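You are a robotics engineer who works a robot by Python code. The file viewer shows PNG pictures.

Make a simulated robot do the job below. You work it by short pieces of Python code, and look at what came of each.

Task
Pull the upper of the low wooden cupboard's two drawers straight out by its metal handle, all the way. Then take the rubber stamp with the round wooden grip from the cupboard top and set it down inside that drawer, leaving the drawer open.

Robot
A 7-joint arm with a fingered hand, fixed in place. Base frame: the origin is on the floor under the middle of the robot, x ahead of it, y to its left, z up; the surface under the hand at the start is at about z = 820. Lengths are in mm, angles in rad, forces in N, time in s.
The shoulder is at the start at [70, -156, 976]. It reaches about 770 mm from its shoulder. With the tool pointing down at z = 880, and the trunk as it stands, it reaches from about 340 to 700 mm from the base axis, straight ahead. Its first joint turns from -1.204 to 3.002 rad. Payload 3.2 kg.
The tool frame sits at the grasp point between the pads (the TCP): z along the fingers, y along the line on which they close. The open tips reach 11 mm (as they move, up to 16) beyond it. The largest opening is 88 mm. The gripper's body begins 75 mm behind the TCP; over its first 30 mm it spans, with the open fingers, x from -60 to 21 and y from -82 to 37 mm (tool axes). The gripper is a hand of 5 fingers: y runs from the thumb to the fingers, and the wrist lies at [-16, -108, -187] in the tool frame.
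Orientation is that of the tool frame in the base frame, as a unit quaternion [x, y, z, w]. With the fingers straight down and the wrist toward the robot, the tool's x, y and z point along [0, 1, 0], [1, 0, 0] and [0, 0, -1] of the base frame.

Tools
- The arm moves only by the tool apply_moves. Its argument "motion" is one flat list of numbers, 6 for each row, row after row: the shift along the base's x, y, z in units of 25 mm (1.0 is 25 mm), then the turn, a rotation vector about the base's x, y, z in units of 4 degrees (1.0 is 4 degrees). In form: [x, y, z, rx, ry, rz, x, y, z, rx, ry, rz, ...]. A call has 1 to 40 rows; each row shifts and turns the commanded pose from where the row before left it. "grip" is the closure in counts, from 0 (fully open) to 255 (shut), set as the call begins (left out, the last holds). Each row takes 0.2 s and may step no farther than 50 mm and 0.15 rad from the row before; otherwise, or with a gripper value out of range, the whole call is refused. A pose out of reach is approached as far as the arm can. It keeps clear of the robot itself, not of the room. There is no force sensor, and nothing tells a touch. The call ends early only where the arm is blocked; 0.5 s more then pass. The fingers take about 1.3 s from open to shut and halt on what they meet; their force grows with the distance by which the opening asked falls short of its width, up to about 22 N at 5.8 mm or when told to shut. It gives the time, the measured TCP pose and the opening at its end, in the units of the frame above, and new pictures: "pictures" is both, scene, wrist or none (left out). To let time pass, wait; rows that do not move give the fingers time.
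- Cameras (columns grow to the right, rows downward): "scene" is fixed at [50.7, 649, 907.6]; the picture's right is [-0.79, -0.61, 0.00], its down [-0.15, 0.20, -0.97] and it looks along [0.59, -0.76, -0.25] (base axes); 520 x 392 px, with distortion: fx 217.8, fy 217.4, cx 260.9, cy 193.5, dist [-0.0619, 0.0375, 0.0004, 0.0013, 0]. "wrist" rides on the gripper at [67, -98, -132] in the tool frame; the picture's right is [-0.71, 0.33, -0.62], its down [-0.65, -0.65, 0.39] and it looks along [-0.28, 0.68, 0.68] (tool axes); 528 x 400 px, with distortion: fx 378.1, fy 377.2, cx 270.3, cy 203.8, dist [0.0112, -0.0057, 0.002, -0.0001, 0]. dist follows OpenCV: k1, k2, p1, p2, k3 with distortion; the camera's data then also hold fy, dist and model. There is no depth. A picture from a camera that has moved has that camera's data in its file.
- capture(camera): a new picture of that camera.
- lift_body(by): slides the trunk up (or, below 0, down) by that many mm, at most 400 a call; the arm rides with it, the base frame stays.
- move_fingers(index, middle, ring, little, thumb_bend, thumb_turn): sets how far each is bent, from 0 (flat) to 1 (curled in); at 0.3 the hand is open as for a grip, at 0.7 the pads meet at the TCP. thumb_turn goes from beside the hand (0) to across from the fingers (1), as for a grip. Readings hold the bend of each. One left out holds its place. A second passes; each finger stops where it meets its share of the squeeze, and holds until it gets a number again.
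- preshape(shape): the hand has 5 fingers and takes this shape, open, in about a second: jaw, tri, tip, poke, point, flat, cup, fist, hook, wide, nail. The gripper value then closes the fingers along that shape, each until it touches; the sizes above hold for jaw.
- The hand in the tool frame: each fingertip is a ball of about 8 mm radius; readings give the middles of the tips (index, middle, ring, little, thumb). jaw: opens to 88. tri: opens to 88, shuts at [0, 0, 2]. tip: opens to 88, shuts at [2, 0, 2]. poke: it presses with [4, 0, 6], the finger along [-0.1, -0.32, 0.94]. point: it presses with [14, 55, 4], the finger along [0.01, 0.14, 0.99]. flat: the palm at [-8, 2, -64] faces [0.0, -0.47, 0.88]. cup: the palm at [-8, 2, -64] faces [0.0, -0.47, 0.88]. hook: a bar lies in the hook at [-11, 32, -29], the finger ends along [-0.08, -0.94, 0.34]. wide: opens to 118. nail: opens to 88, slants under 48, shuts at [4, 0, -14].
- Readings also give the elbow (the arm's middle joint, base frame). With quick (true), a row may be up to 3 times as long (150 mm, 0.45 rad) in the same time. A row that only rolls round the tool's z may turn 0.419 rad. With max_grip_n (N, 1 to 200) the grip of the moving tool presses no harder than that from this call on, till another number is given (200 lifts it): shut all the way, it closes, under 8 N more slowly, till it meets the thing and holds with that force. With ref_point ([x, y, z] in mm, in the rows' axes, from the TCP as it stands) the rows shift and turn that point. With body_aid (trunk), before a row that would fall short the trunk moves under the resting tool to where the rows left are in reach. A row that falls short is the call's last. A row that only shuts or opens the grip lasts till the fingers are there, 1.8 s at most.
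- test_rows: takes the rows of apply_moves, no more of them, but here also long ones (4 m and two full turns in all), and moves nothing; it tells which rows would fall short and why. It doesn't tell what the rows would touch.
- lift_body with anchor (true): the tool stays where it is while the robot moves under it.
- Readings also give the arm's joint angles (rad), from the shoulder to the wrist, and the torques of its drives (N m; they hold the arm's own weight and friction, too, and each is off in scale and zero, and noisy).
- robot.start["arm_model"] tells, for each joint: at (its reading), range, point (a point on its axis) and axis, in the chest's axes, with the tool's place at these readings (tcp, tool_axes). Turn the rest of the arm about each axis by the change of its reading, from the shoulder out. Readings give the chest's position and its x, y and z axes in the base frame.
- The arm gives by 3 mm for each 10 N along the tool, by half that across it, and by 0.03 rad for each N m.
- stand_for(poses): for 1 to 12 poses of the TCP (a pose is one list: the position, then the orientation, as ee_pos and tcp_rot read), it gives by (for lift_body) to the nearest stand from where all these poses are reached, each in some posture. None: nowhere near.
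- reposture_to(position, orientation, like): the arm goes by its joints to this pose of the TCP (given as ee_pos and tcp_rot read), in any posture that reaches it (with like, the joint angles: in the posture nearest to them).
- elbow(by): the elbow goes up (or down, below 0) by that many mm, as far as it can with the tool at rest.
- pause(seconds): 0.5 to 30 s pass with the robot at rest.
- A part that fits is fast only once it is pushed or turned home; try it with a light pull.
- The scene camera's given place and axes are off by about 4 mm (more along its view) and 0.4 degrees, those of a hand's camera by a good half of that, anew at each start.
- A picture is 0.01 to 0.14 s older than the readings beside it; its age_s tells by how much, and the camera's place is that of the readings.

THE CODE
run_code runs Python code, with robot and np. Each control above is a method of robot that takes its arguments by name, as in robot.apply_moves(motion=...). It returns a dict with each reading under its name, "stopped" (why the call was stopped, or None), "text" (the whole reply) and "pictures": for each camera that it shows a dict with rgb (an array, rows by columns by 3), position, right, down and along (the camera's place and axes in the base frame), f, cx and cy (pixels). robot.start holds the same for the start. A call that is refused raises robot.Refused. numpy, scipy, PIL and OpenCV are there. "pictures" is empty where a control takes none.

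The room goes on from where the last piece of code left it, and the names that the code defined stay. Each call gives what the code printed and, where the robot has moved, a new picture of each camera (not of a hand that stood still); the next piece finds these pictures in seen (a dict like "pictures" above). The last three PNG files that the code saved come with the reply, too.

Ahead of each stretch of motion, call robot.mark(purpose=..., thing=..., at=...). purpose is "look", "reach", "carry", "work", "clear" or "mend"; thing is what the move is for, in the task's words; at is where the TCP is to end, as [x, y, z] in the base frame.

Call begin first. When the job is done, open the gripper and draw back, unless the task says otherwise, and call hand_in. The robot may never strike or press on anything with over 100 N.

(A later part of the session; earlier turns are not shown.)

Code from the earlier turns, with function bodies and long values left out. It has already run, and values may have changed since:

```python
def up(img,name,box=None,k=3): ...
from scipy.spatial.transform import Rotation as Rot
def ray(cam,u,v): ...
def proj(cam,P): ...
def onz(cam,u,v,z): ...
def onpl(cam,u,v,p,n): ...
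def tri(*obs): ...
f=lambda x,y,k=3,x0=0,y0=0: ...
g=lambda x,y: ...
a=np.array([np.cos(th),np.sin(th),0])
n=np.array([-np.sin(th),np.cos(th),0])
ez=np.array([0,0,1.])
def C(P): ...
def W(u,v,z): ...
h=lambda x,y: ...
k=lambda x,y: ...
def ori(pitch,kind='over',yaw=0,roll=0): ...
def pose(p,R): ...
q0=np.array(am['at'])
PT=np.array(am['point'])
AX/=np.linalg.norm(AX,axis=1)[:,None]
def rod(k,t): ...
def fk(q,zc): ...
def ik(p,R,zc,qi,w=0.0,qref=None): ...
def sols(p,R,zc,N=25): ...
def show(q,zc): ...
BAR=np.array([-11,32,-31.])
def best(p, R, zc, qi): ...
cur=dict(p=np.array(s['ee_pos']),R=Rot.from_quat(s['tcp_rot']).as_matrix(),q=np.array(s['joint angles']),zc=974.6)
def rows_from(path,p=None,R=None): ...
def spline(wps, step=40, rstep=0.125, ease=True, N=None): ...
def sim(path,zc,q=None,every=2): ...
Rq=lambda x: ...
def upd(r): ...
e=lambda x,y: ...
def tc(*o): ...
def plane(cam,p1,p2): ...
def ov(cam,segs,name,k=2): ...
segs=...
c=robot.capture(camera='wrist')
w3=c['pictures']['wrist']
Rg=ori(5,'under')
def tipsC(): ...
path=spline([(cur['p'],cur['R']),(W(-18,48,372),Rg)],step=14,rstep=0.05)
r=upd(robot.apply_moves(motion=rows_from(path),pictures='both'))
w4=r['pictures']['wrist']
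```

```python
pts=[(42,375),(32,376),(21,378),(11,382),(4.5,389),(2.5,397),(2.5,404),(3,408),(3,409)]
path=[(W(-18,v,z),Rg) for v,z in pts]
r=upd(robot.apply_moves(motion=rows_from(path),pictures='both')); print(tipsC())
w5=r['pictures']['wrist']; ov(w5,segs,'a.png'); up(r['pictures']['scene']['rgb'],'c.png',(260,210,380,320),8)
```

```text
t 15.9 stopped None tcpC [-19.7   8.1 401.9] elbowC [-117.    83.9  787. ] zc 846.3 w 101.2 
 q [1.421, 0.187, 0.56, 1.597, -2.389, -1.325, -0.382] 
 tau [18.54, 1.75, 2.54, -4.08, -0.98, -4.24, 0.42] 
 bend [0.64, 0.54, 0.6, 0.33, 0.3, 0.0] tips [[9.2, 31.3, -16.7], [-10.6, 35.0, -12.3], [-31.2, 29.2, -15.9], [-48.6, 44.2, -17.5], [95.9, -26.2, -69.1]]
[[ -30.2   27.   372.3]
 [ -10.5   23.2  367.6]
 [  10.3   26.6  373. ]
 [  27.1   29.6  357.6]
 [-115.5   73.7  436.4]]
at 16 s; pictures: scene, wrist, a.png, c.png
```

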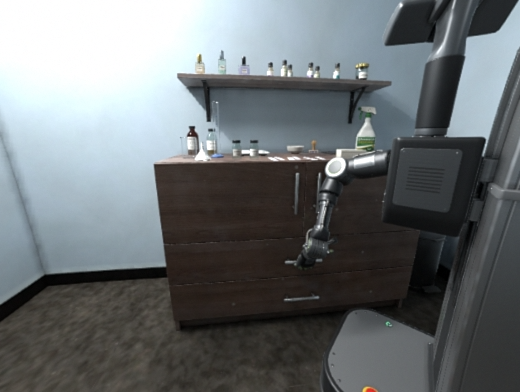

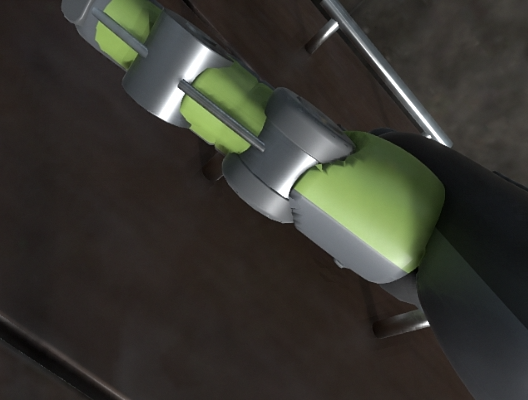

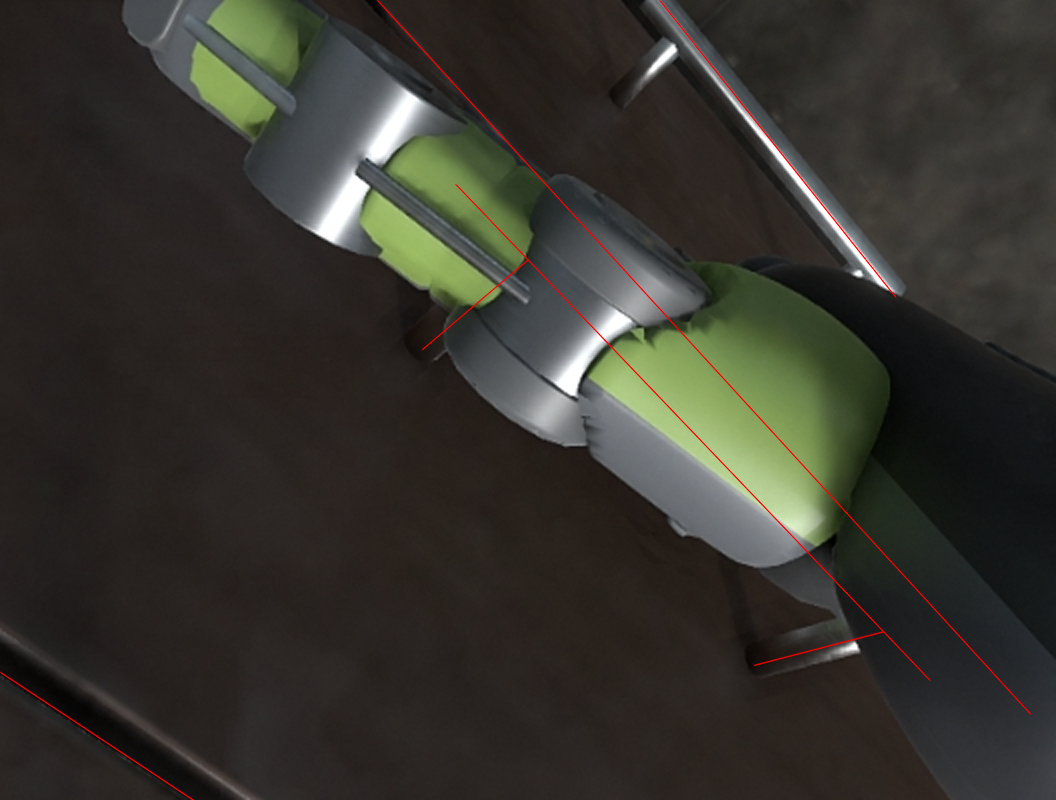

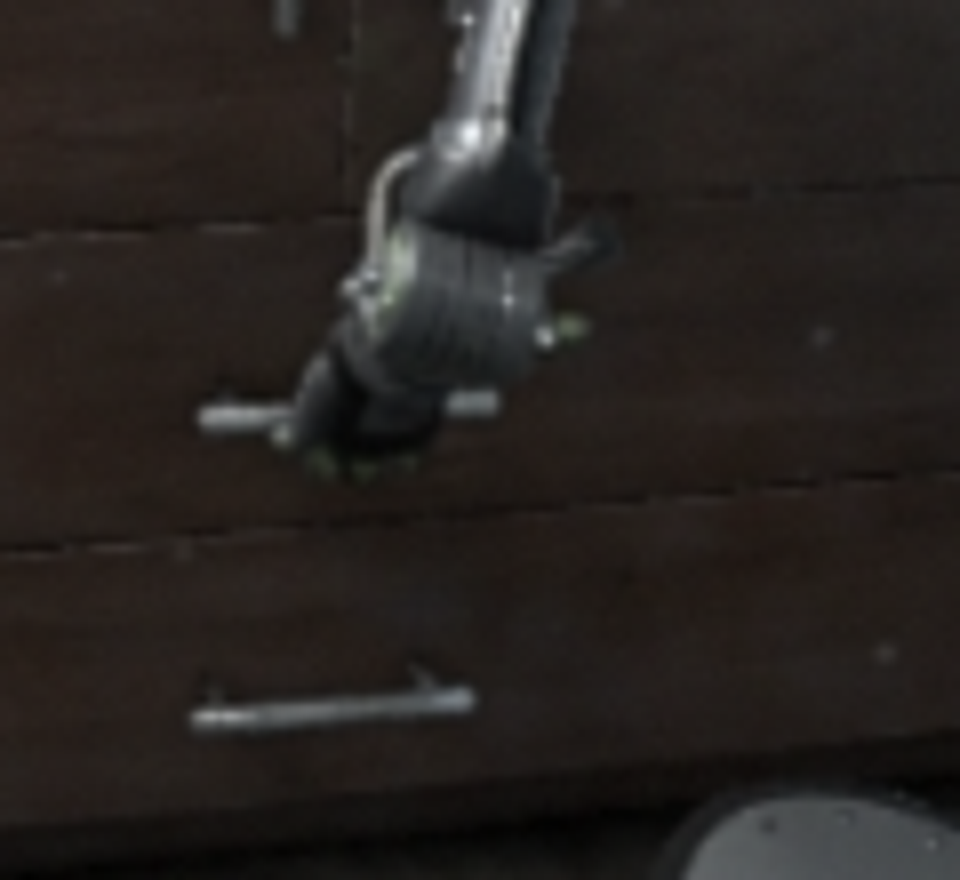

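```python
def jac(q,zc,P):
    R=np.eye(3);t=np.array([0,-3.,zc]);J=[]
    for i in range(7):
        p=R@PT[i]+t; ax=R@AX[i]; J.append(np.r_[np.cross(ax,(P-p)/1000),ax])
        Ri=rod(AX[i],q[i]-q0[i]); t=t+R@(PT[i]-Ri@PT[i]); R=R@Ri
    return np.array(J)
B=np.stack([a,n,ez])
dt=np.array(r['joint torques'])-np.array([10.65,0.0,2.52,0.38,-0.26,-0.96,0.0])
for u in(-30,-10,10,30):
    J=jac(cur['q'],cur['zc'],W(u,42,377))
    wt=np.array([1,1,1,1.5,4,4,6])
    F,res,_,_=np.linalg.lstsq(J[:,:3]*wt[:,None],dt*wt,rcond=None); print(u,'force by the hand (u,v,z)',B@F,res)
print('bar in tool',cur['R'].T@(W(0,42,377.3)-cur['p']))
print('rot err deg',np.degrees(B@Rot.from_matrix(cur['R']@Rg.T).as_rotvec()))
```

```text
-30 force by the hand (u,v,z) [ 0.1 -7.5 14.9] [29.1]
-10 force by the hand (u,v,z) [-0.5 -7.4 16.1] [12.4]
10 force by the hand (u,v,z) [-1.1 -7.1 16.7] [3.4]
30 force by the hand (u,v,z) [-1.6 -7.  16.4] [2.8]
bar in tool [-21.   26.4 -31.7]
rot err deg [-0.6  1.9  0.8]
at 16 s; pictures: none, as the robot has not moved
```

```python
robot.mark(purpose='mend',thing="upper drawer's metal handle",at=[float(x) for x in W(-18,3,409)])
r=upd(robot.move_fingers(little=0.1)); print(tipsC())
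print('bar in tool',cur['R'].T@(W(0,42,377.3)-cur['p']))
```

```text
t 17.2 stopped None tcpC [-19.    2.6 406.3] elbowC [-122.3   80.7  790.5] zc 846.4 w 101.1 
 q [1.44, 0.206, 0.56, 1.616, -2.403, -1.311, -0.367] 
 tau [11.71, 1.07, 2.53, -1.13, -0.19, -1.22, 0.06] 
 bend [0.64, 0.54, 0.6, 0.09, 0.3, 0.0] tips [[9.2, 31.3, -16.7], [-10.6, 35.0, -12.3], [-31.2, 29.2, -15.9], [-51.9, 58.2, -27.7], [95.9, -26.2, -69.1]]
[[ -28.6   21.7  376.6]
 [  -8.8   17.8  372.4]
 [  11.8   21.1  378.3]
 [  32.2   35.4  350.2]
 [-115.3   68.5  438.8]]
bar in tool [-19.6  32.  -36.8]
at 17 s; pictures: scene, wrist
```

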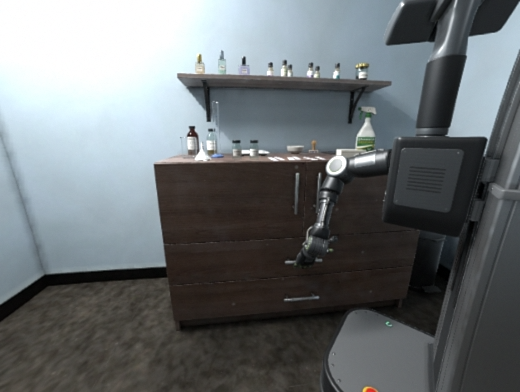

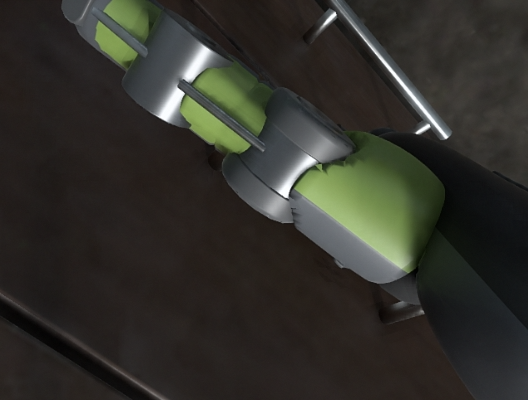

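```python
def rel(steps):
    m=[]
    for st in steps:
        d=B.T@np.array(st[:3],float); rv=B.T@np.array(st[3:6],float) if len(st)>3 else np.zeros(3)
        m+=[float(x) for x in d/25]+[float(x) for x in rv/4]
    return m
robot.mark(purpose='work',thing="upper drawer, by its metal handle",at=[float(x) for x in W(-18,300,409)])
steps=[(0,3,1),(0,5,1),(0,8,0),(0,11,0)]+[(0,13,0)]*6+[(0,10,0),(0,5,0)]
print(sum(x[1] for x in steps))
r=upd(robot.apply_moves(motion=rel(steps),pictures='both')); print(tipsC())
up(r['pictures']['scene']['rgb'],'c.png',(140,140,440,345),4)
```

```text
120
t 20.0 stopped None tcpC [-20.1 113.8 409.2] elbowC [-90.9 120.5 763.6] zc 846.2 w 102.0 
 q [1.311, 0.009, 0.66, 1.662, -2.325, -1.587, -0.23] 
 tau [6.11, -6.23, 8.07, 4.99, -0.16, 0.72, 0.03] 
 bend [0.62, 0.54, 0.58, 0.1, 0.3, 0.0] tips [[10.5, 31.2, -14.4], [-10.6, 35.0, -12.3], [-31.3, 30.0, -15.9], [-54.2, 58.0, -29.3], [95.9, -26.2, -69.1]]
[[ -30.9  129.8  378.9]
 [  -9.8  127.9  374.8]
 [  10.9  131.1  379.8]
 [  33.6  145.9  352.3]
 [-115.6  181.7  439.9]]
at 20 s; pictures: scene, wrist, c.png
```

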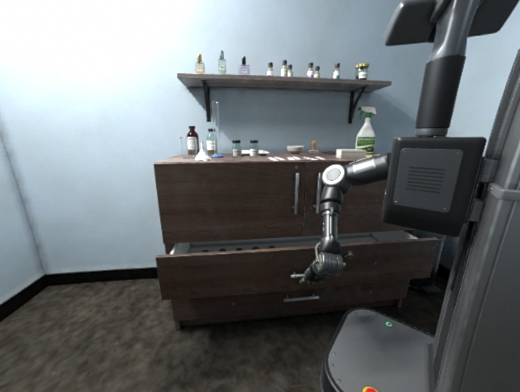

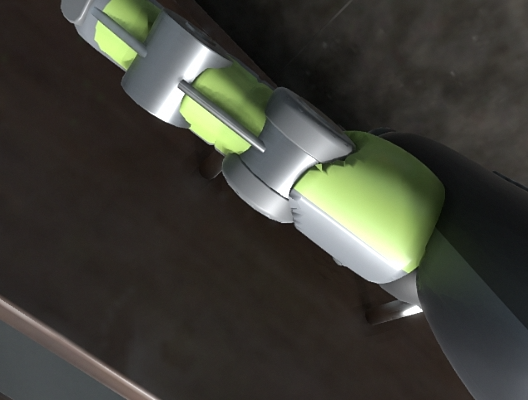

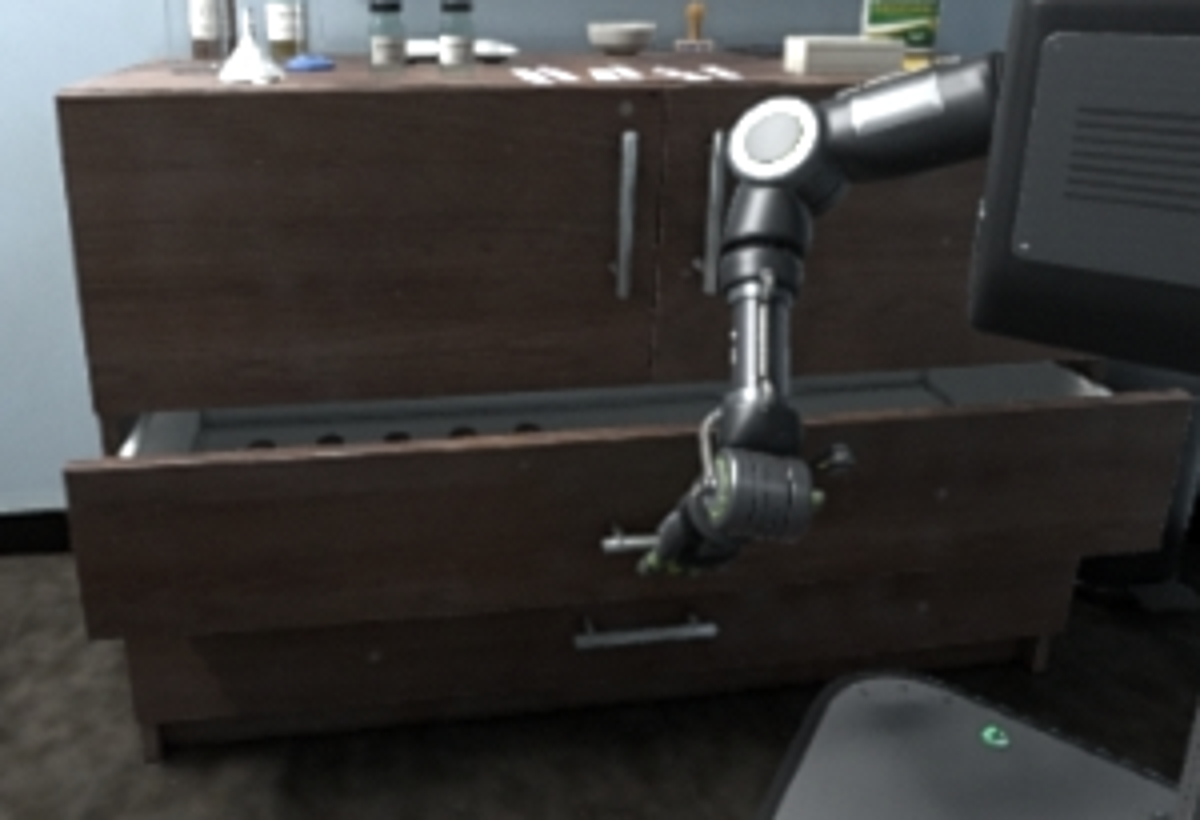

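```python
free=[([1.719,1.749,2.562,1.89,-1.314,-2.012,0.241],[2.34,-1.18,3.33,-1.11,-0.15,0.85,0.02]),
([1.269,0.038,0.635,1.581,-2.353,-1.407,-0.258],[9.6,-0.6,3.13,0.9,-0.16,-0.8,0.0]),
([1.271,0.052,0.649,1.593,-2.36,-1.417,-0.265],[9.25,-0.85,3.0,0.75,-0.15,-0.76,-0.03]),
([1.295,0.103,0.586,1.513,-2.403,-1.354,-0.309],[10.65,0.0,2.52,0.38,-0.26,-0.96,0.0])]
def greg(q):
    P,Q,pts=fk(q,900); cols=[]
    for X,nj in ((pts[3],3),(pts[5],5),((pts[5]+P)/2,7)):
        J=jac(q,900,X)[:,2].copy(); J[nj:]=0; cols.append(J*9.81)
    return np.array(cols).T
A_=np.vstack([greg(np.array(q)) for q,t in free]); b_=np.concatenate([t for q,t in free])
ms=np.linalg.lstsq(A_,b_,rcond=None)[0]; print(ms,(A_@ms-b_).reshape(-1,7))
def force(r=None,off=np.array([-11,32,-30])):
    r=cur['r'] if r is None else r
    q=np.array(r['joint angles']); dt=np.array(r['joint torques'])-greg(q)@ms
    P,Q,_=fk(q,900); J=jac(q,900,P+Q@off)[:,:3]; wt=np.array([1,1,1,1.5,3,3,4])
    return B@np.linalg.lstsq(J*wt[:,None],dt*wt,rcond=None)[0]
print('force by the hand',force())
w6=r['pictures']['wrist']
print('post feet',C(onz(w6,373,316,377.3)),C(onz(w6,207,172,377.3)))
for T in(130,180,230):
    print(T,robot.test_rows(motion=rel([(0,T/10,0)]*10))['text'].split('\n')[0])
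```

```text
[2.4 0.7 1.2] [[-0.5 -0.2  0.1 -0.1  0.1 -0.2  0. ]
 [-0.1 -0.2 -0.  -0.2 -0.  -0.2 -0.1]
 [ 0.3  0.   0.2 -0.  -0.1 -0.2 -0. ]
 [-0.4 -0.5  0.2 -0.3 -0.  -0.1 -0.1]]
force by the hand [ 2.2 15.2  3.2]
post feet [ 62.  106.9 377.3] [-66.4 103.5 377.3]
130 every row is in reach
180 every row is in reach
230 would fall short: row 8, 9, 10 (row 8: the arm would meet the robot's body; short by 10.0 mm and 0.0 rad; no clear posture reaches the last pose from here; it does with the tool turned by [0.192, 0.192, 0.0] rad about the base axes; with body_aid the robot looks for a place from which the rows are in reach)
at 20 s; pictures: scene, wrist
```

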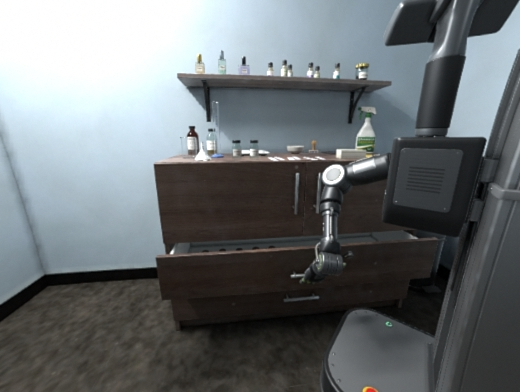

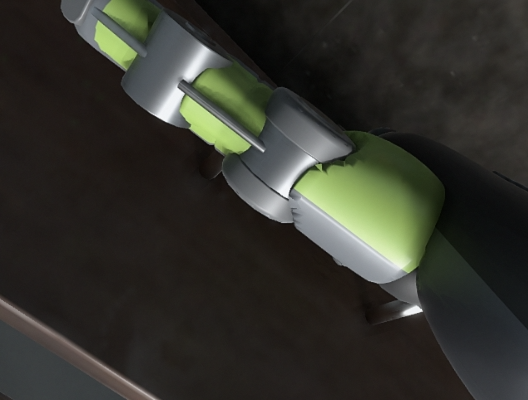

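```python
vc=122.0
def pull(steps):
    global vc
    r=robot.apply_moves(motion=rel(steps))
    cur.update(p=np.array(r['ee_pos']),R=Rot.from_quat(r['tcp_rot']).as_matrix(),q=np.array(r['joint angles']),zc=r['chest position'][2],r=r)
    vc+=sum(x[1] for x in steps); F=force(); lag=vc-C(cur['p'])[1]
    print('cmd',vc,'tcp',C(cur['p']),'lag %.1f'%lag,'F',F,'tips',[t[1:] for t in r['fingertips'][:3]],r['stopped'],r['joint angles'])
    return F[1],lag,r['stopped']
while vc<235:
    F,lag,st=pull([(0,7,0),(0,9,0),(0,9,0),(0,5,0)])
    if F>23 or lag>12.5 or st or F<6: break
```

```text
cmd 152.0 tcp [-20.8 143.8 410.1] lag 8.2 F [ 2.2 15.8  4.5] tips [[31.2, -14.4], [35.0, -12.3], [30.0, -15.9]] None [1.271, -0.058, 0.677, 1.648, -2.293, -1.639, -0.201]
cmd 182.0 tcp [-20.  172.7 410.2] lag 9.3 F [ 1.1 15.2  4.2] tips [[31.2, -14.4], [35.0, -12.3], [30.0, -15.9]] None [1.216, -0.113, 0.705, 1.621, -2.283, -1.696, -0.182]
cmd 212.0 tcp [-19.7 203.2 410.3] lag 8.8 F [ 3.2 15.4  3.8] tips [[32.8, -15.3], [35.0, -12.3], [30.0, -15.9]] None [1.168, -0.19, 0.716, 1.58, -2.251, -1.738, -0.161]
cmd 242.0 tcp [-20.4 234.  411.1] lag 8.0 F [ 3.2 15.2  3. ] tips [[32.1, -14.9], [35.0, -12.3], [30.0, -15.9]] None [1.11, -0.257, 0.735, 1.534, -2.238, -1.789, -0.148]
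at 25 s; pictures: scene, wrist
```

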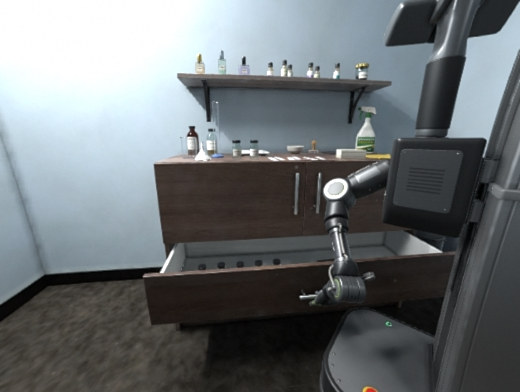

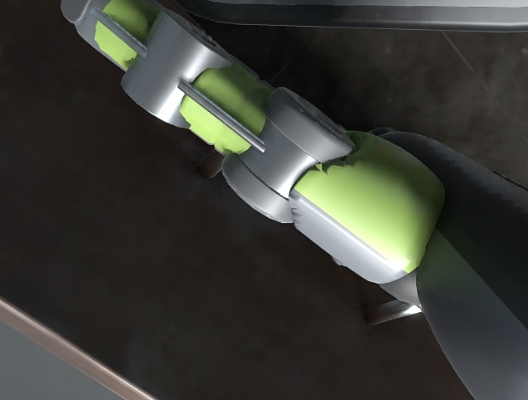

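```python
up(seen['scene']['rgb'],'c.png',(130,200,470,345),4)
def pull_steps(dvs,dps):
    # shift of the bar along v, with pitch about the bar
    R=cur['R'];off=np.array([-11,33,-30.]);st=[]
    for dv,dp in zip(dvs,dps):
        R2=Rot.from_rotvec(a*np.radians(dp)).as_matrix()@R
        d=B@(n*dv-(R2-R)@off); st.append((d[0],d[1],d[2],dp,0,0)); R=R2
    return st
for dp in(0,0.4,0.8):
    print(dp,robot.test_rows(motion=rel(pull_steps([10]*15,[dp]*15)))['text'].split('\n')[0])
for zc in (846,880,910):
  for pitch in (5,10,15):
    R=ori(pitch,'under'); out=[]; q=cur['q']
    for t in (260,300,330,360):
        q,e_,m=best(W(-8,42+t,377)-R@BAR,R,zc,q); out.append(f"{e_:4.1f}/{m:.2f}")
    print(zc,pitch,out,show(q,zc))
```

```text
0 would fall short: row 7, 8, 9, 10, 11, 12, 13, 14, 15 (row 7: the arm would meet the robot's body; short by 9.0 mm and 0.0 rad; no clear posture reaches the last pose from here; it does with the tool turned by [0.367, 0.367, 0.0] rad about the base axes; with body_aid the robot looks for a place from which the rows are in reach)
0.4 would fall short: row 8, 9, 10, 11, 12, 13, 14, 15 (row 8: the arm would meet the robot's body; short by 10.0 mm and 0.0 rad; no clear posture reaches the last pose from here; it does with the tool turned by [0.209, 0.314, -0.367] rad about the base axes; with body_aid the robot looks for a place from which the rows are in reach)
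0.8 would fall short: row 10, 11, 12, 13, 14, 15 (row 10: the arm would meet the robot's body; short by 9.0 mm and 0.017 rad; no clear posture reaches the last pose from here; it does with the tool turned by [0.192, 0.192, 0.0] rad about the base axes; with body_aid the robot looks for a place from which the rows are in reach)
846 5 [' 0.1/0.14', ' 0.1/0.07', ' 0.2/0.02', ' 4.0/0.00'] q=[0.56, -0.4, 0.97, 1.17, -2.68, -2.01, -0.34] elbowC=[-111.  285.  652.] elbowB=[174. -39. 652.] wristC=[ -4. 542. 530.]
846 10 [' 0.1/0.21', ' 0.1/0.13', ' 0.1/0.08', ' 0.2/0.03'] q=[0.64, -0.37, 0.97, 1.26, -2.59, -1.96, -0.3] elbowC=[-103.  269.  658.] elbowB=[191. -45. 658.] wristC=[ -3. 531. 542.]
846 15 [' 0.0/0.27', ' 0.1/0.20', ' 0.1/0.14', ' 0.1/0.08'] q=[0.7, -0.32, 1.0, 1.36, -2.55, -1.91, -0.29] elbowC=[-102.  250.  661.] elbowB=[205. -57. 661.] wristC=[ -3. 516. 552.]
880 5 [' 0.1/0.18', ' 0.1/0.10', ' 0.2/0.02', ' 2.6/0.00'] q=[0.42, -0.4, 1.01, 0.98, -2.86, -1.92, -0.42] elbowC=[-132.  306.  673.] elbowB=[145. -38. 673.] wristC=[ -4. 543. 532.]
880 10 [' 0.0/0.23', ' 0.1/0.15', ' 0.1/0.08', ' 0.2/0.01'] q=[0.54, -0.39, 0.94, 1.09, -2.67, -1.86, -0.35] elbowC=[-116.  287.  682.] elbowB=[170. -41. 682.] wristC=[ -3. 531. 542.]
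880 15 [' 0.0/0.29', ' 0.0/0.21', ' 0.1/0.14', ' 0.1/0.07'] q=[0.6, -0.33, 0.98, 1.21, -2.64, -1.82, -0.33] elbowC=[-114.  266.  684.] elbowB=[186. -54. 684.] wristC=[ -3. 516. 552.]
910 5 [' 0.1/0.15', ' 0.1/0.06', ' 0.5/0.00', '11.5/0.00'] q=[0.39, -0.4, 0.98, 0.9, -2.86, -1.82, -0.41] elbowC=[-137.  310.  701.] elbowB=[139. -39. 701.] wristC=[-10. 535. 540.]
910 10 [' 0.0/0.21', ' 0.1/0.13', ' 0.2/0.05', ' 0.8/0.00'] q=[0.4, -0.4, 0.99, 0.9, -2.83, -1.77, -0.42] elbowC=[-134.  307.  702.] elbowB=[142. -38. 702.] wristC=[ -3. 530. 542.]
910 15 [' 0.0/0.27', ' 0.1/0.19', ' 0.1/0.12', ' 0.2/0.04'] q=[0.52, -0.37, 0.94, 1.03, -2.68, -1.72, -0.36] elbowC=[-122.  284.  708.] elbowB=[167. -47. 708.] wristC=[ -3. 516. 552.]
at 25 s; pictures: scene, wrist, c.png
```

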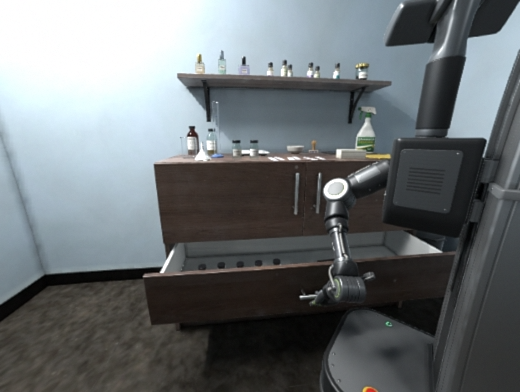

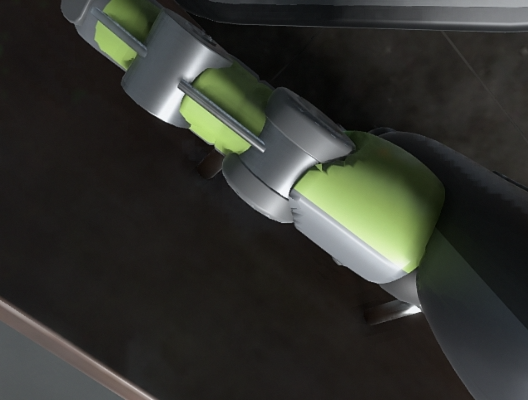

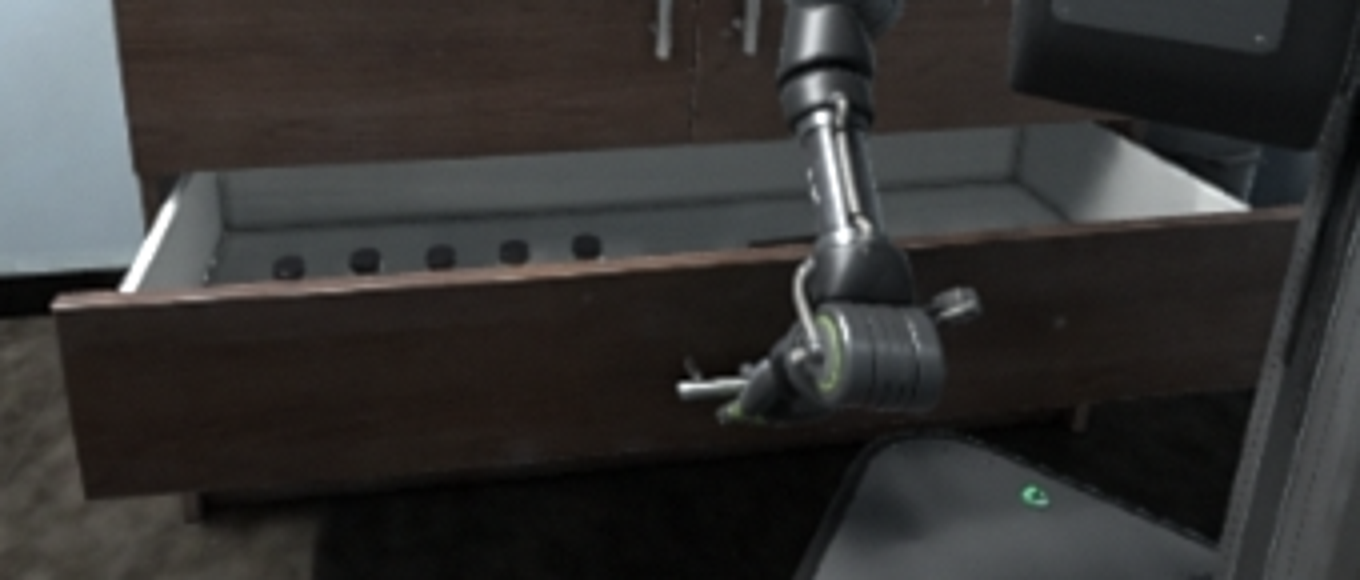

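```python
off=np.array([-11,33,-30.])
for pitch in (5,10,15,20,25):
    R=ori(pitch,'under'); out=[]
    for T in (280,300,320,340,360,380):
        out.append(robot.stand_for(poses=[pose(W(-9,42+T+8,378)-R@off,R)])['by'])
    print(pitch,out)
for dp in(1.0,1.3,1.6):
    print(dp,robot.test_rows(motion=rel(pull_steps([10]*15,[dp]*15)))['text'].split('\n')[0][:150])
sc2=seen['scene']; m_=lambda x,y:f(x,y,4,130,200)
print('front corner',C(onz(sc2,*m_(55,307),483)))
for p in[(222,232),(1015,180)]:
    print([C(onz(sc2,*m_(*p),z)).round() for z in(290,305,320)])
```

```text
5 [-100.0, 0.0, None, None, None, None]
10 [0.0, -100.0, 0.0, None, None, None]
15 [0.0, 0.0, 0.0, None, None, None]
20 [0.0, 0.0, 0.0, 0.0, -200.0, None]
25 [0.0, 0.0, 0.0, 0.0, 0.0, -100.0]
1.0 would fall short: row 11, 12, 13, 14, 15 (row 11: the arm would meet the robot's body; short by 9.0 mm and 0.017 rad; no clear posture reaches the las
1.3 would fall short: row 13, 14, 15 (row 13: the arm would meet the robot's body; short by 9.0 mm and 0.017 rad; the last pose is in reach with the trunk
1.6 every row is in reach
front corner [586.9 232.7 483. ]
[array([ 568., -204.,  290.]), array([ 561., -178.,  305.]), array([ 554., -152.,  320.])]
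[array([-581., -216.,  290.]), array([-560., -190.,  305.]), array([-539., -164.,  320.])]
at 25 s; pictures: scene, wrist
```

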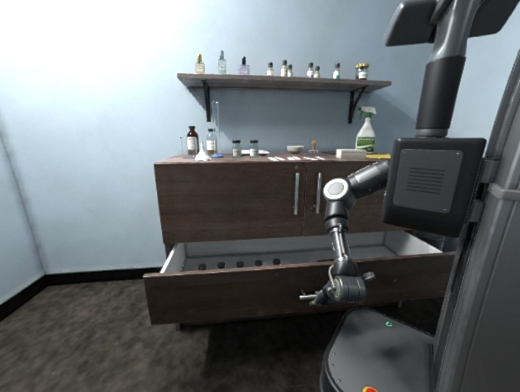

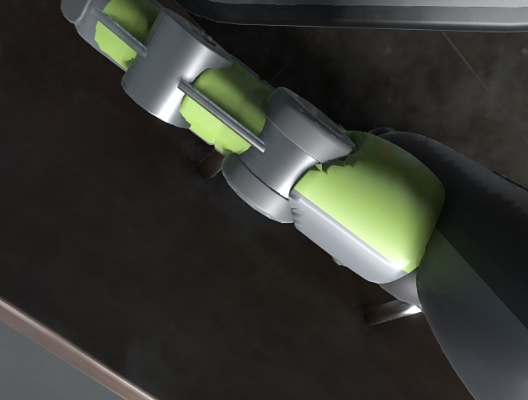

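```python
vbar=0
def pull2(D,dp):
    w_=np.array([.23,.3,.3,.17]); st=pull_steps(D*w_,dp*w_)
    t=robot.test_rows(motion=rel(st))['text'].split('\n')[0]
    if not t.startswith('every'): print(t); return 99,99,'reach'
    return pull(st)
for D,dp in((30,1),(25,2),(25,3)):
    F,lag,st=pull2(D,dp)
    if F>23 or lag>12.5 or st or F<6: break
```

```text
cmd 271.45380462747573 tcp [-18.7 263.4 408.4] lag 8.1 F [ 3.7 15.4  2.3] tips [[33.4, -15.5], [35.0, -12.3], [30.0, -15.9]] None [1.065, -0.323, 0.745, 1.484, -2.21, -1.81, -0.14]
cmd 295.38889461832593 tcp [-19.2 284.6 407.4] lag 10.8 F [ 3.6 15.5  3.4] tips [[33.4, -15.5], [35.0, -12.3], [30.0, -15.9]] None [0.969, -0.314, 0.808, 1.449, -2.3, -1.859, -0.176]
cmd 318.86215022753726 tcp [-19.4 310.  405.4] lag 8.8 F [ 2.8 15.7  5. ] tips [[33.4, -15.5], [35.0, -12.3], [30.0, -15.9]] None [0.848, -0.272, 0.916, 1.436, -2.442, -1.916, -0.25]
at 28 s; pictures: scene, wrist
```

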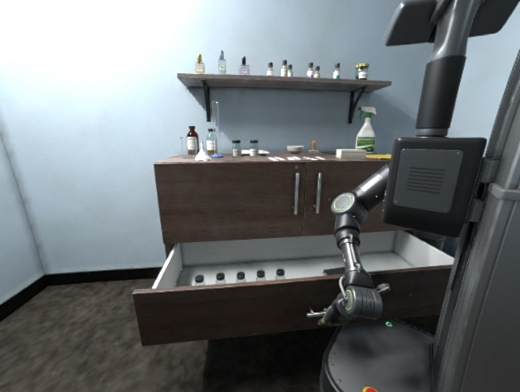

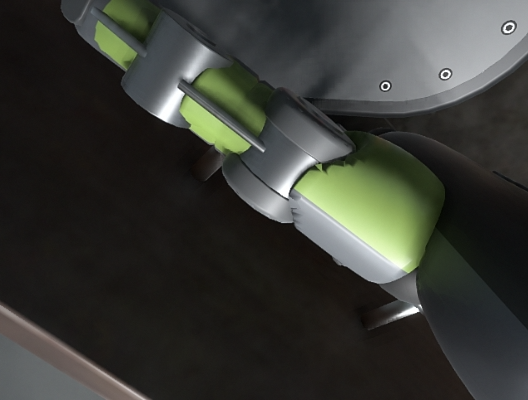

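```python
def front_v(cam):
    return C(onz(cam,368,318,377.3))[1]
for D,dp in((20,4),(20,4.5)):
    F,lag,st=pull2(D,dp)
    if F>23 or lag>13.5 or st or F<6: break
sc3=robot.capture(camera='scene')['pictures']['scene']; w7=robot.capture(camera='wrist')['pictures']['wrist']
up(sc3['rgb'],'c.png',(110,200,490,392),4); up(w7['rgb'],'b.png',k=2)
```

```text
cmd 336.97865618690923 tcp [-18.8 328.1 404.1] lag 8.8 F [ 2.5 15.3  3.4] tips [[31.6, -14.6], [35.0, -12.3], [30.0, -15.9]] None [0.773, -0.237, 0.993, 1.447, -2.531, -1.918, -0.3]
cmd 355.0846345750673 tcp [-18.2 344.8 400.3] lag 10.3 F [ 1.9 16.9  6.6] tips [[31.6, -14.6], [35.0, -12.3], [30.0, -15.9]] None [0.716, -0.208, 1.058, 1.471, -2.595, -1.901, -0.332]
at 31 s; pictures: scene, wrist, c.png, b.png
```

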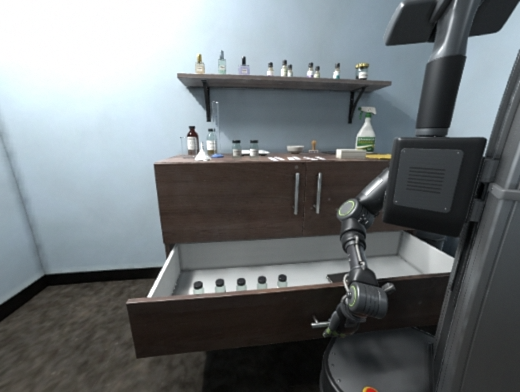

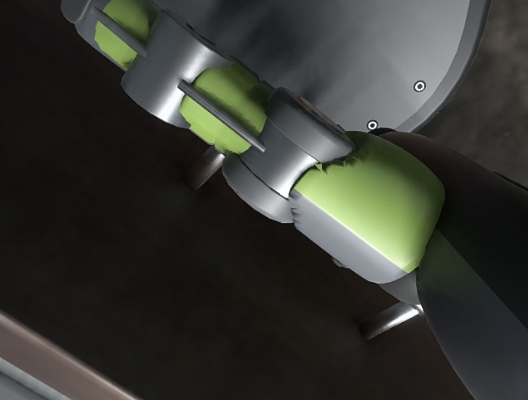

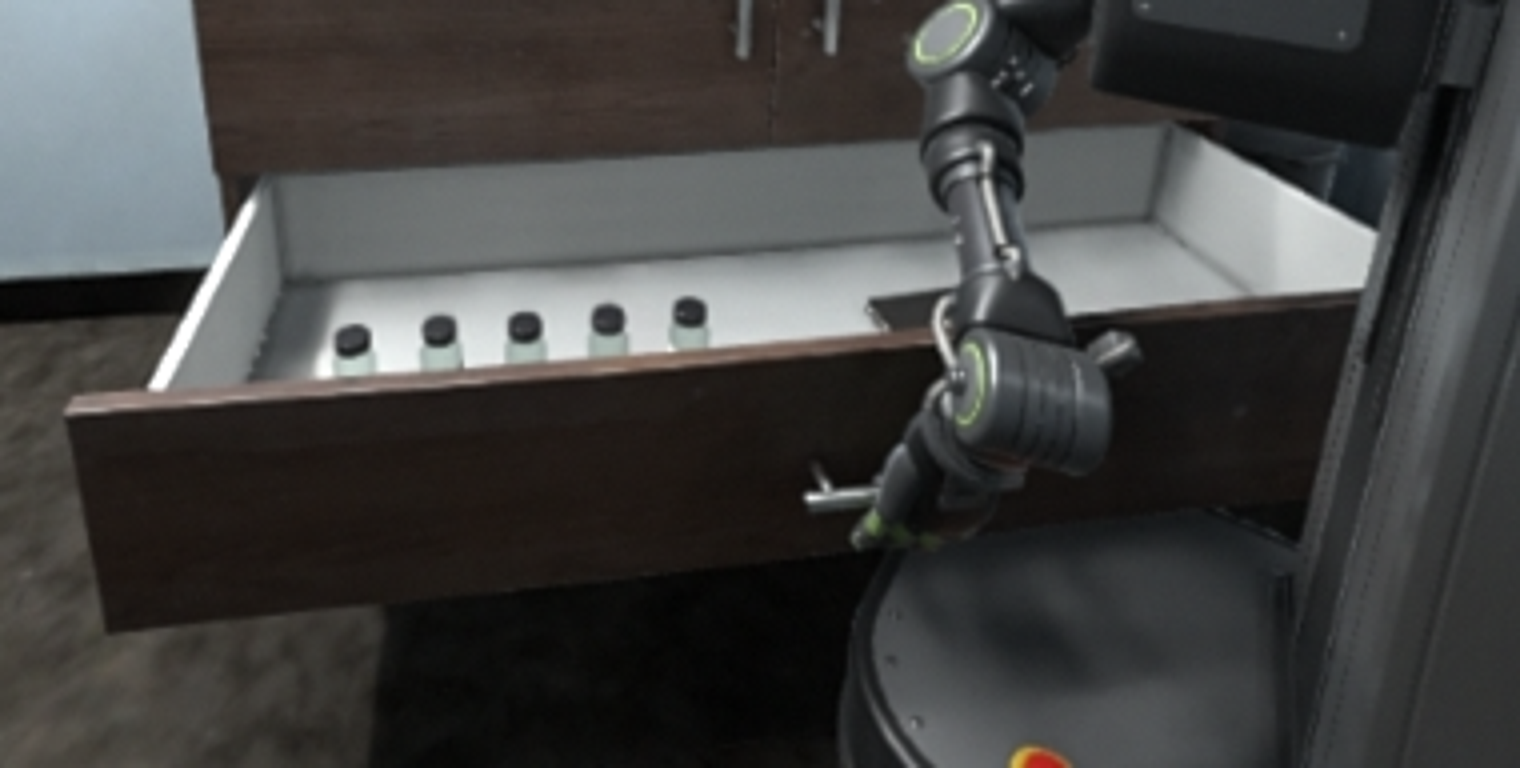

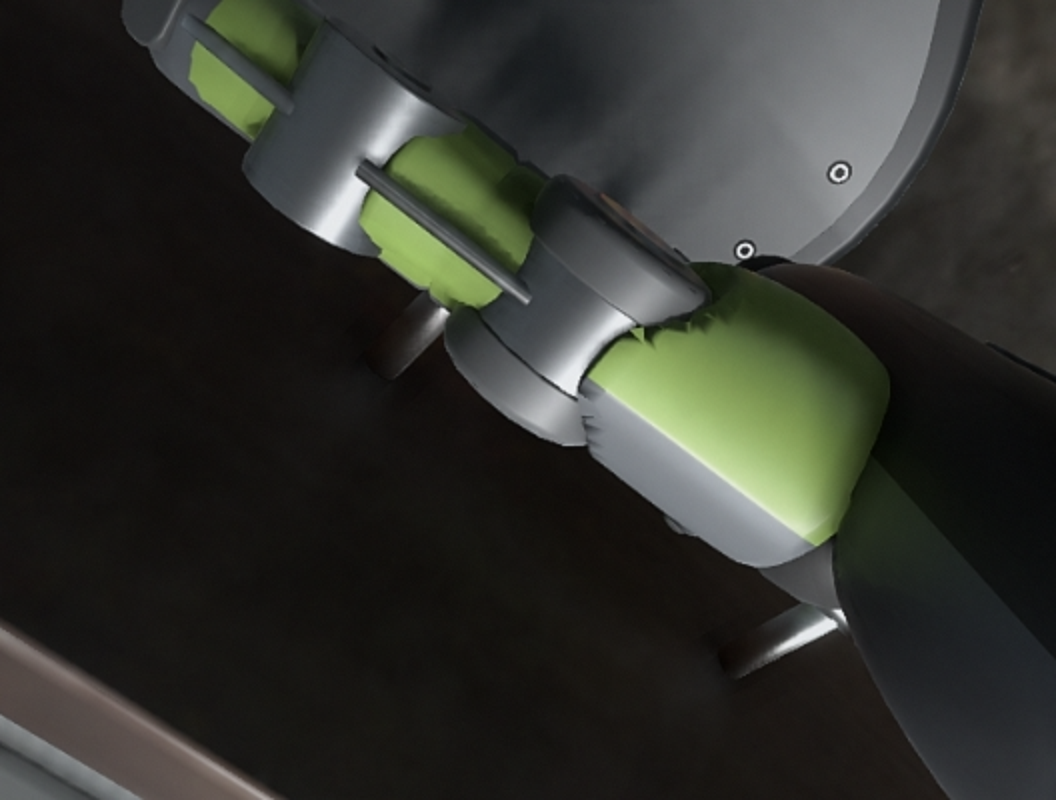

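```python
print('before',C(onz(w7,*f(728,663,2),377.3)),C(onz(w7,*f(380,365,2),377.3)))
F,lag,st=pull2(14,2.5)
w8=robot.capture(camera='wrist')['pictures']['wrist']
def gam(img,g=0.5): return (255*(img/255.)**g).astype(np.uint8)
up(gam(w8['rgb']),'b.png',k=2); up(gam(w7['rgb']),'a.png',k=2)
```

```text
before [ 59.  341.2 377.3] [-70.1 339.9 377.3]
would fall short: row 1, 2, 3 (row 1: the arm would meet the robot's body; short by 3.0 mm and 0.017 rad; the last pose is in reach with the trunk moved by -50.0 mm; with body_aid the robot looks for a place from which the rows are in reach)
at 31 s; pictures: scene, wrist, b.png, a.png
```

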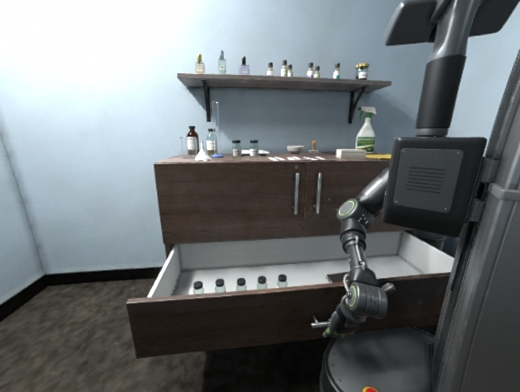

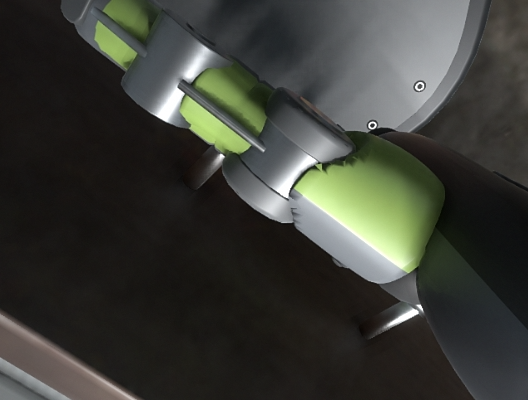

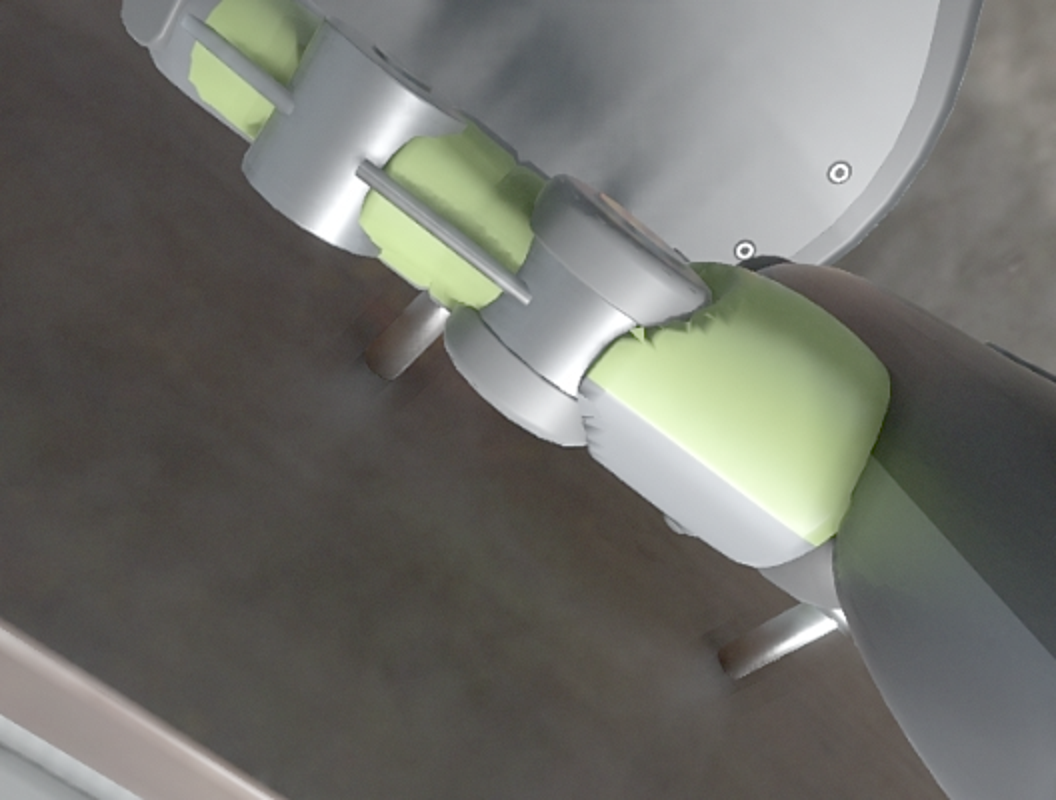

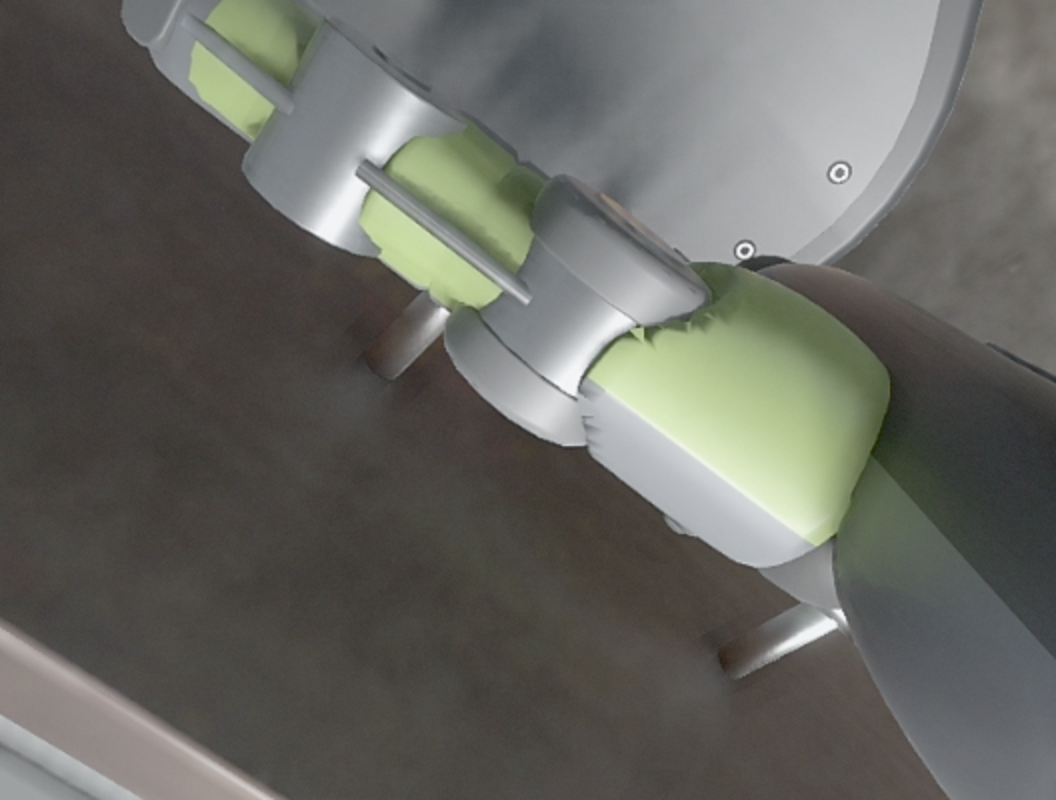

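```python
print('pitch now',np.degrees(np.arcsin(-cur['R'][2,2])))
w_=np.array([.3,.3,.25,.15])
for D,dp in((14,3.5),(14,5),(14,7),(25,7),(25,10),(0,3)):
    print(D,dp,robot.test_rows(motion=rel(pull_steps(D*w_,dp*w_)))['text'].split('\n')[0][:170])
for st in ([(0,-4,-3),(0,-4,-10),(0,0,-12),(-5,15,-5,3,0,0),(-15,20,0,5,0,0),(-20,10,20,5,0,0)],[(0,-4,-3),(0,-4,-10),(0,0,-12),(-5,15,-5),(-15,20,0),(-20,10,20)]):
    print(robot.test_rows(motion=rel(st))['text'].split('\n')[0][:170])
```

```text
pitch now 17.47953421952869
14 3.5 would fall short: row 3 (row 3: the arm would meet the robot's body; short by 4.0 mm and 0.017 rad; the last pose is in reach with the trunk moved by -50.0 mm; with body_
14 5 every row is in reach
14 7 every row is in reach
25 7 every row is in reach
25 10 every row is in reach
0 3 every row is in reach
would fall short: row 3, 4 (row 3: the arm would meet the robot's body; short by 8.0 mm and 0.0 rad; another posture of the arm reaches the last pose; with body_aid the r
would fall short: row 3, 4, 5 (row 3: the arm would meet the robot's body; short by 8.0 mm and 0.0 rad; no clear posture reaches the last pose from here; it does with the
at 31 s; pictures: scene, wrist
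```

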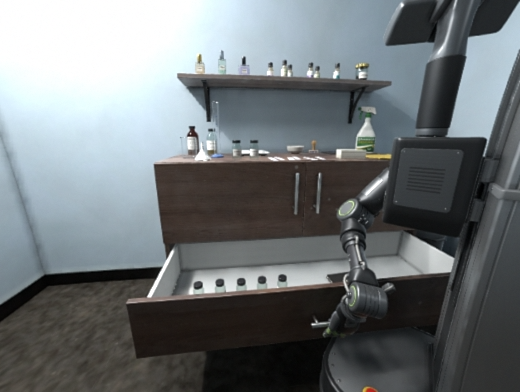

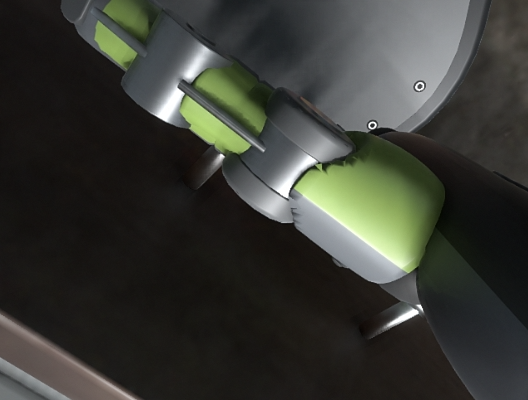

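```python
F,lag,st=pull(pull_steps(14*w_,5*w_))
w8=robot.capture(camera='wrist')['pictures']['wrist']
up(gam(w8['rgb']),'b.png',k=2)
print('bar from tool',C(cur['p']+cur['R']@off))
```

```text
cmd 367.265841474885 tcp [-18.5 359.9 394.9] lag 7.4 F [-1.   9.5 13.3] tips [[35.2, -14.5], [35.0, -12.3], [31.9, -14.2]] None [0.775, -0.23, 1.03, 1.497, -2.489, -1.815, -0.279]
bar from tool [ -7.4 400.1 375.7]
at 32 s; pictures: scene, wrist, b.png
```

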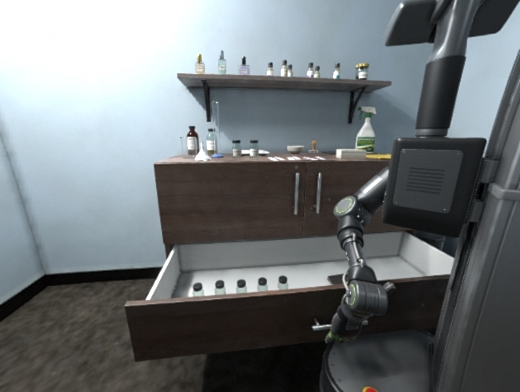

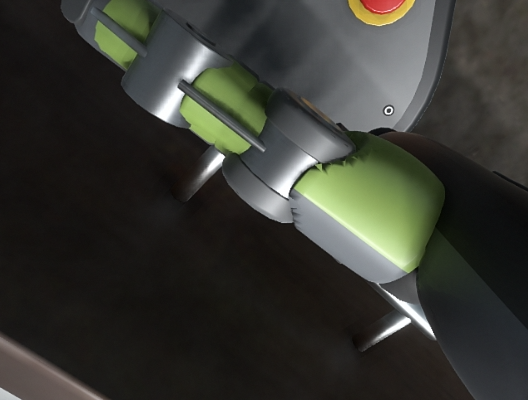

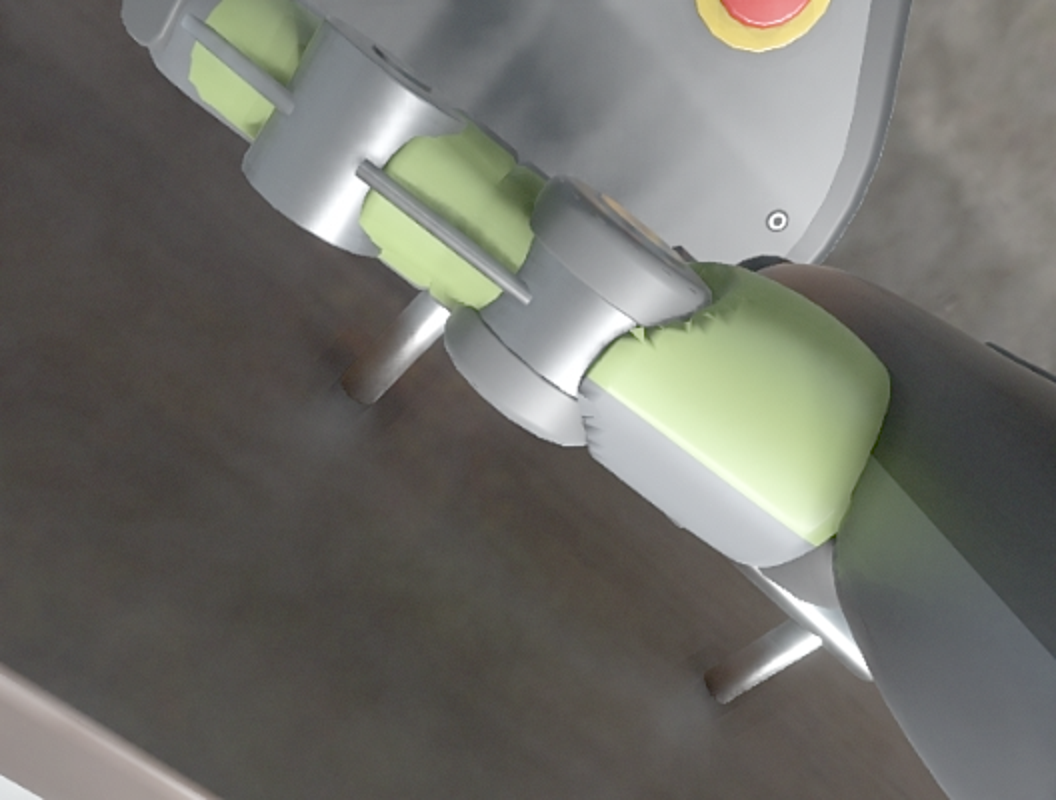

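```python
print('before',C(onz(w7,*f(728,663,2),377.3)),C(onz(w7,*f(380,365,2),377.3)))
print('after',C(onz(w8,*f(716,687,2),377.3)),C(onz(w8,*f(357,391,2),377.3)))
print('top edge before',C(onz(w7,*f(0,623,2),477.5)),C(onz(w7,*f(282,799,2),477.5)),'after',C(onz(w8,*f(0,662,2),477.5)),C(onz(w8,*f(222,799,2),477.5)))
sc4=robot.capture(camera='scene')['pictures']['scene']
def avg(camn,N=6):
    cs=[robot.capture(camera=camn)['pictures'][camn] for i in range(N)]
    c=dict(cs[0]); c['rgb']=np.mean([x['rgb'] for x in cs],0).astype(np.uint8); return c
sc4=avg('scene')
up(gam(sc4['rgb'],.6),'c.png',(300,200,520,392),6)
up(np.hstack([sc3['rgb'][230:370,110:210],sc4['rgb'][230:370,110:210]]),'a.png',k=7)
```

```text
before [ 59.  341.2 377.3] [-70.1 339.9 377.3]
after [ 58.1 352.6 377.3] [-70.2 350.5 377.3]
top edge before [-89.7 342.7 477.5] [-48.4 343.3 477.5] after [-86.3 354.7 477.5] [-56.7 354.8 477.5]
at 32 s; pictures: c.png, a.png
```

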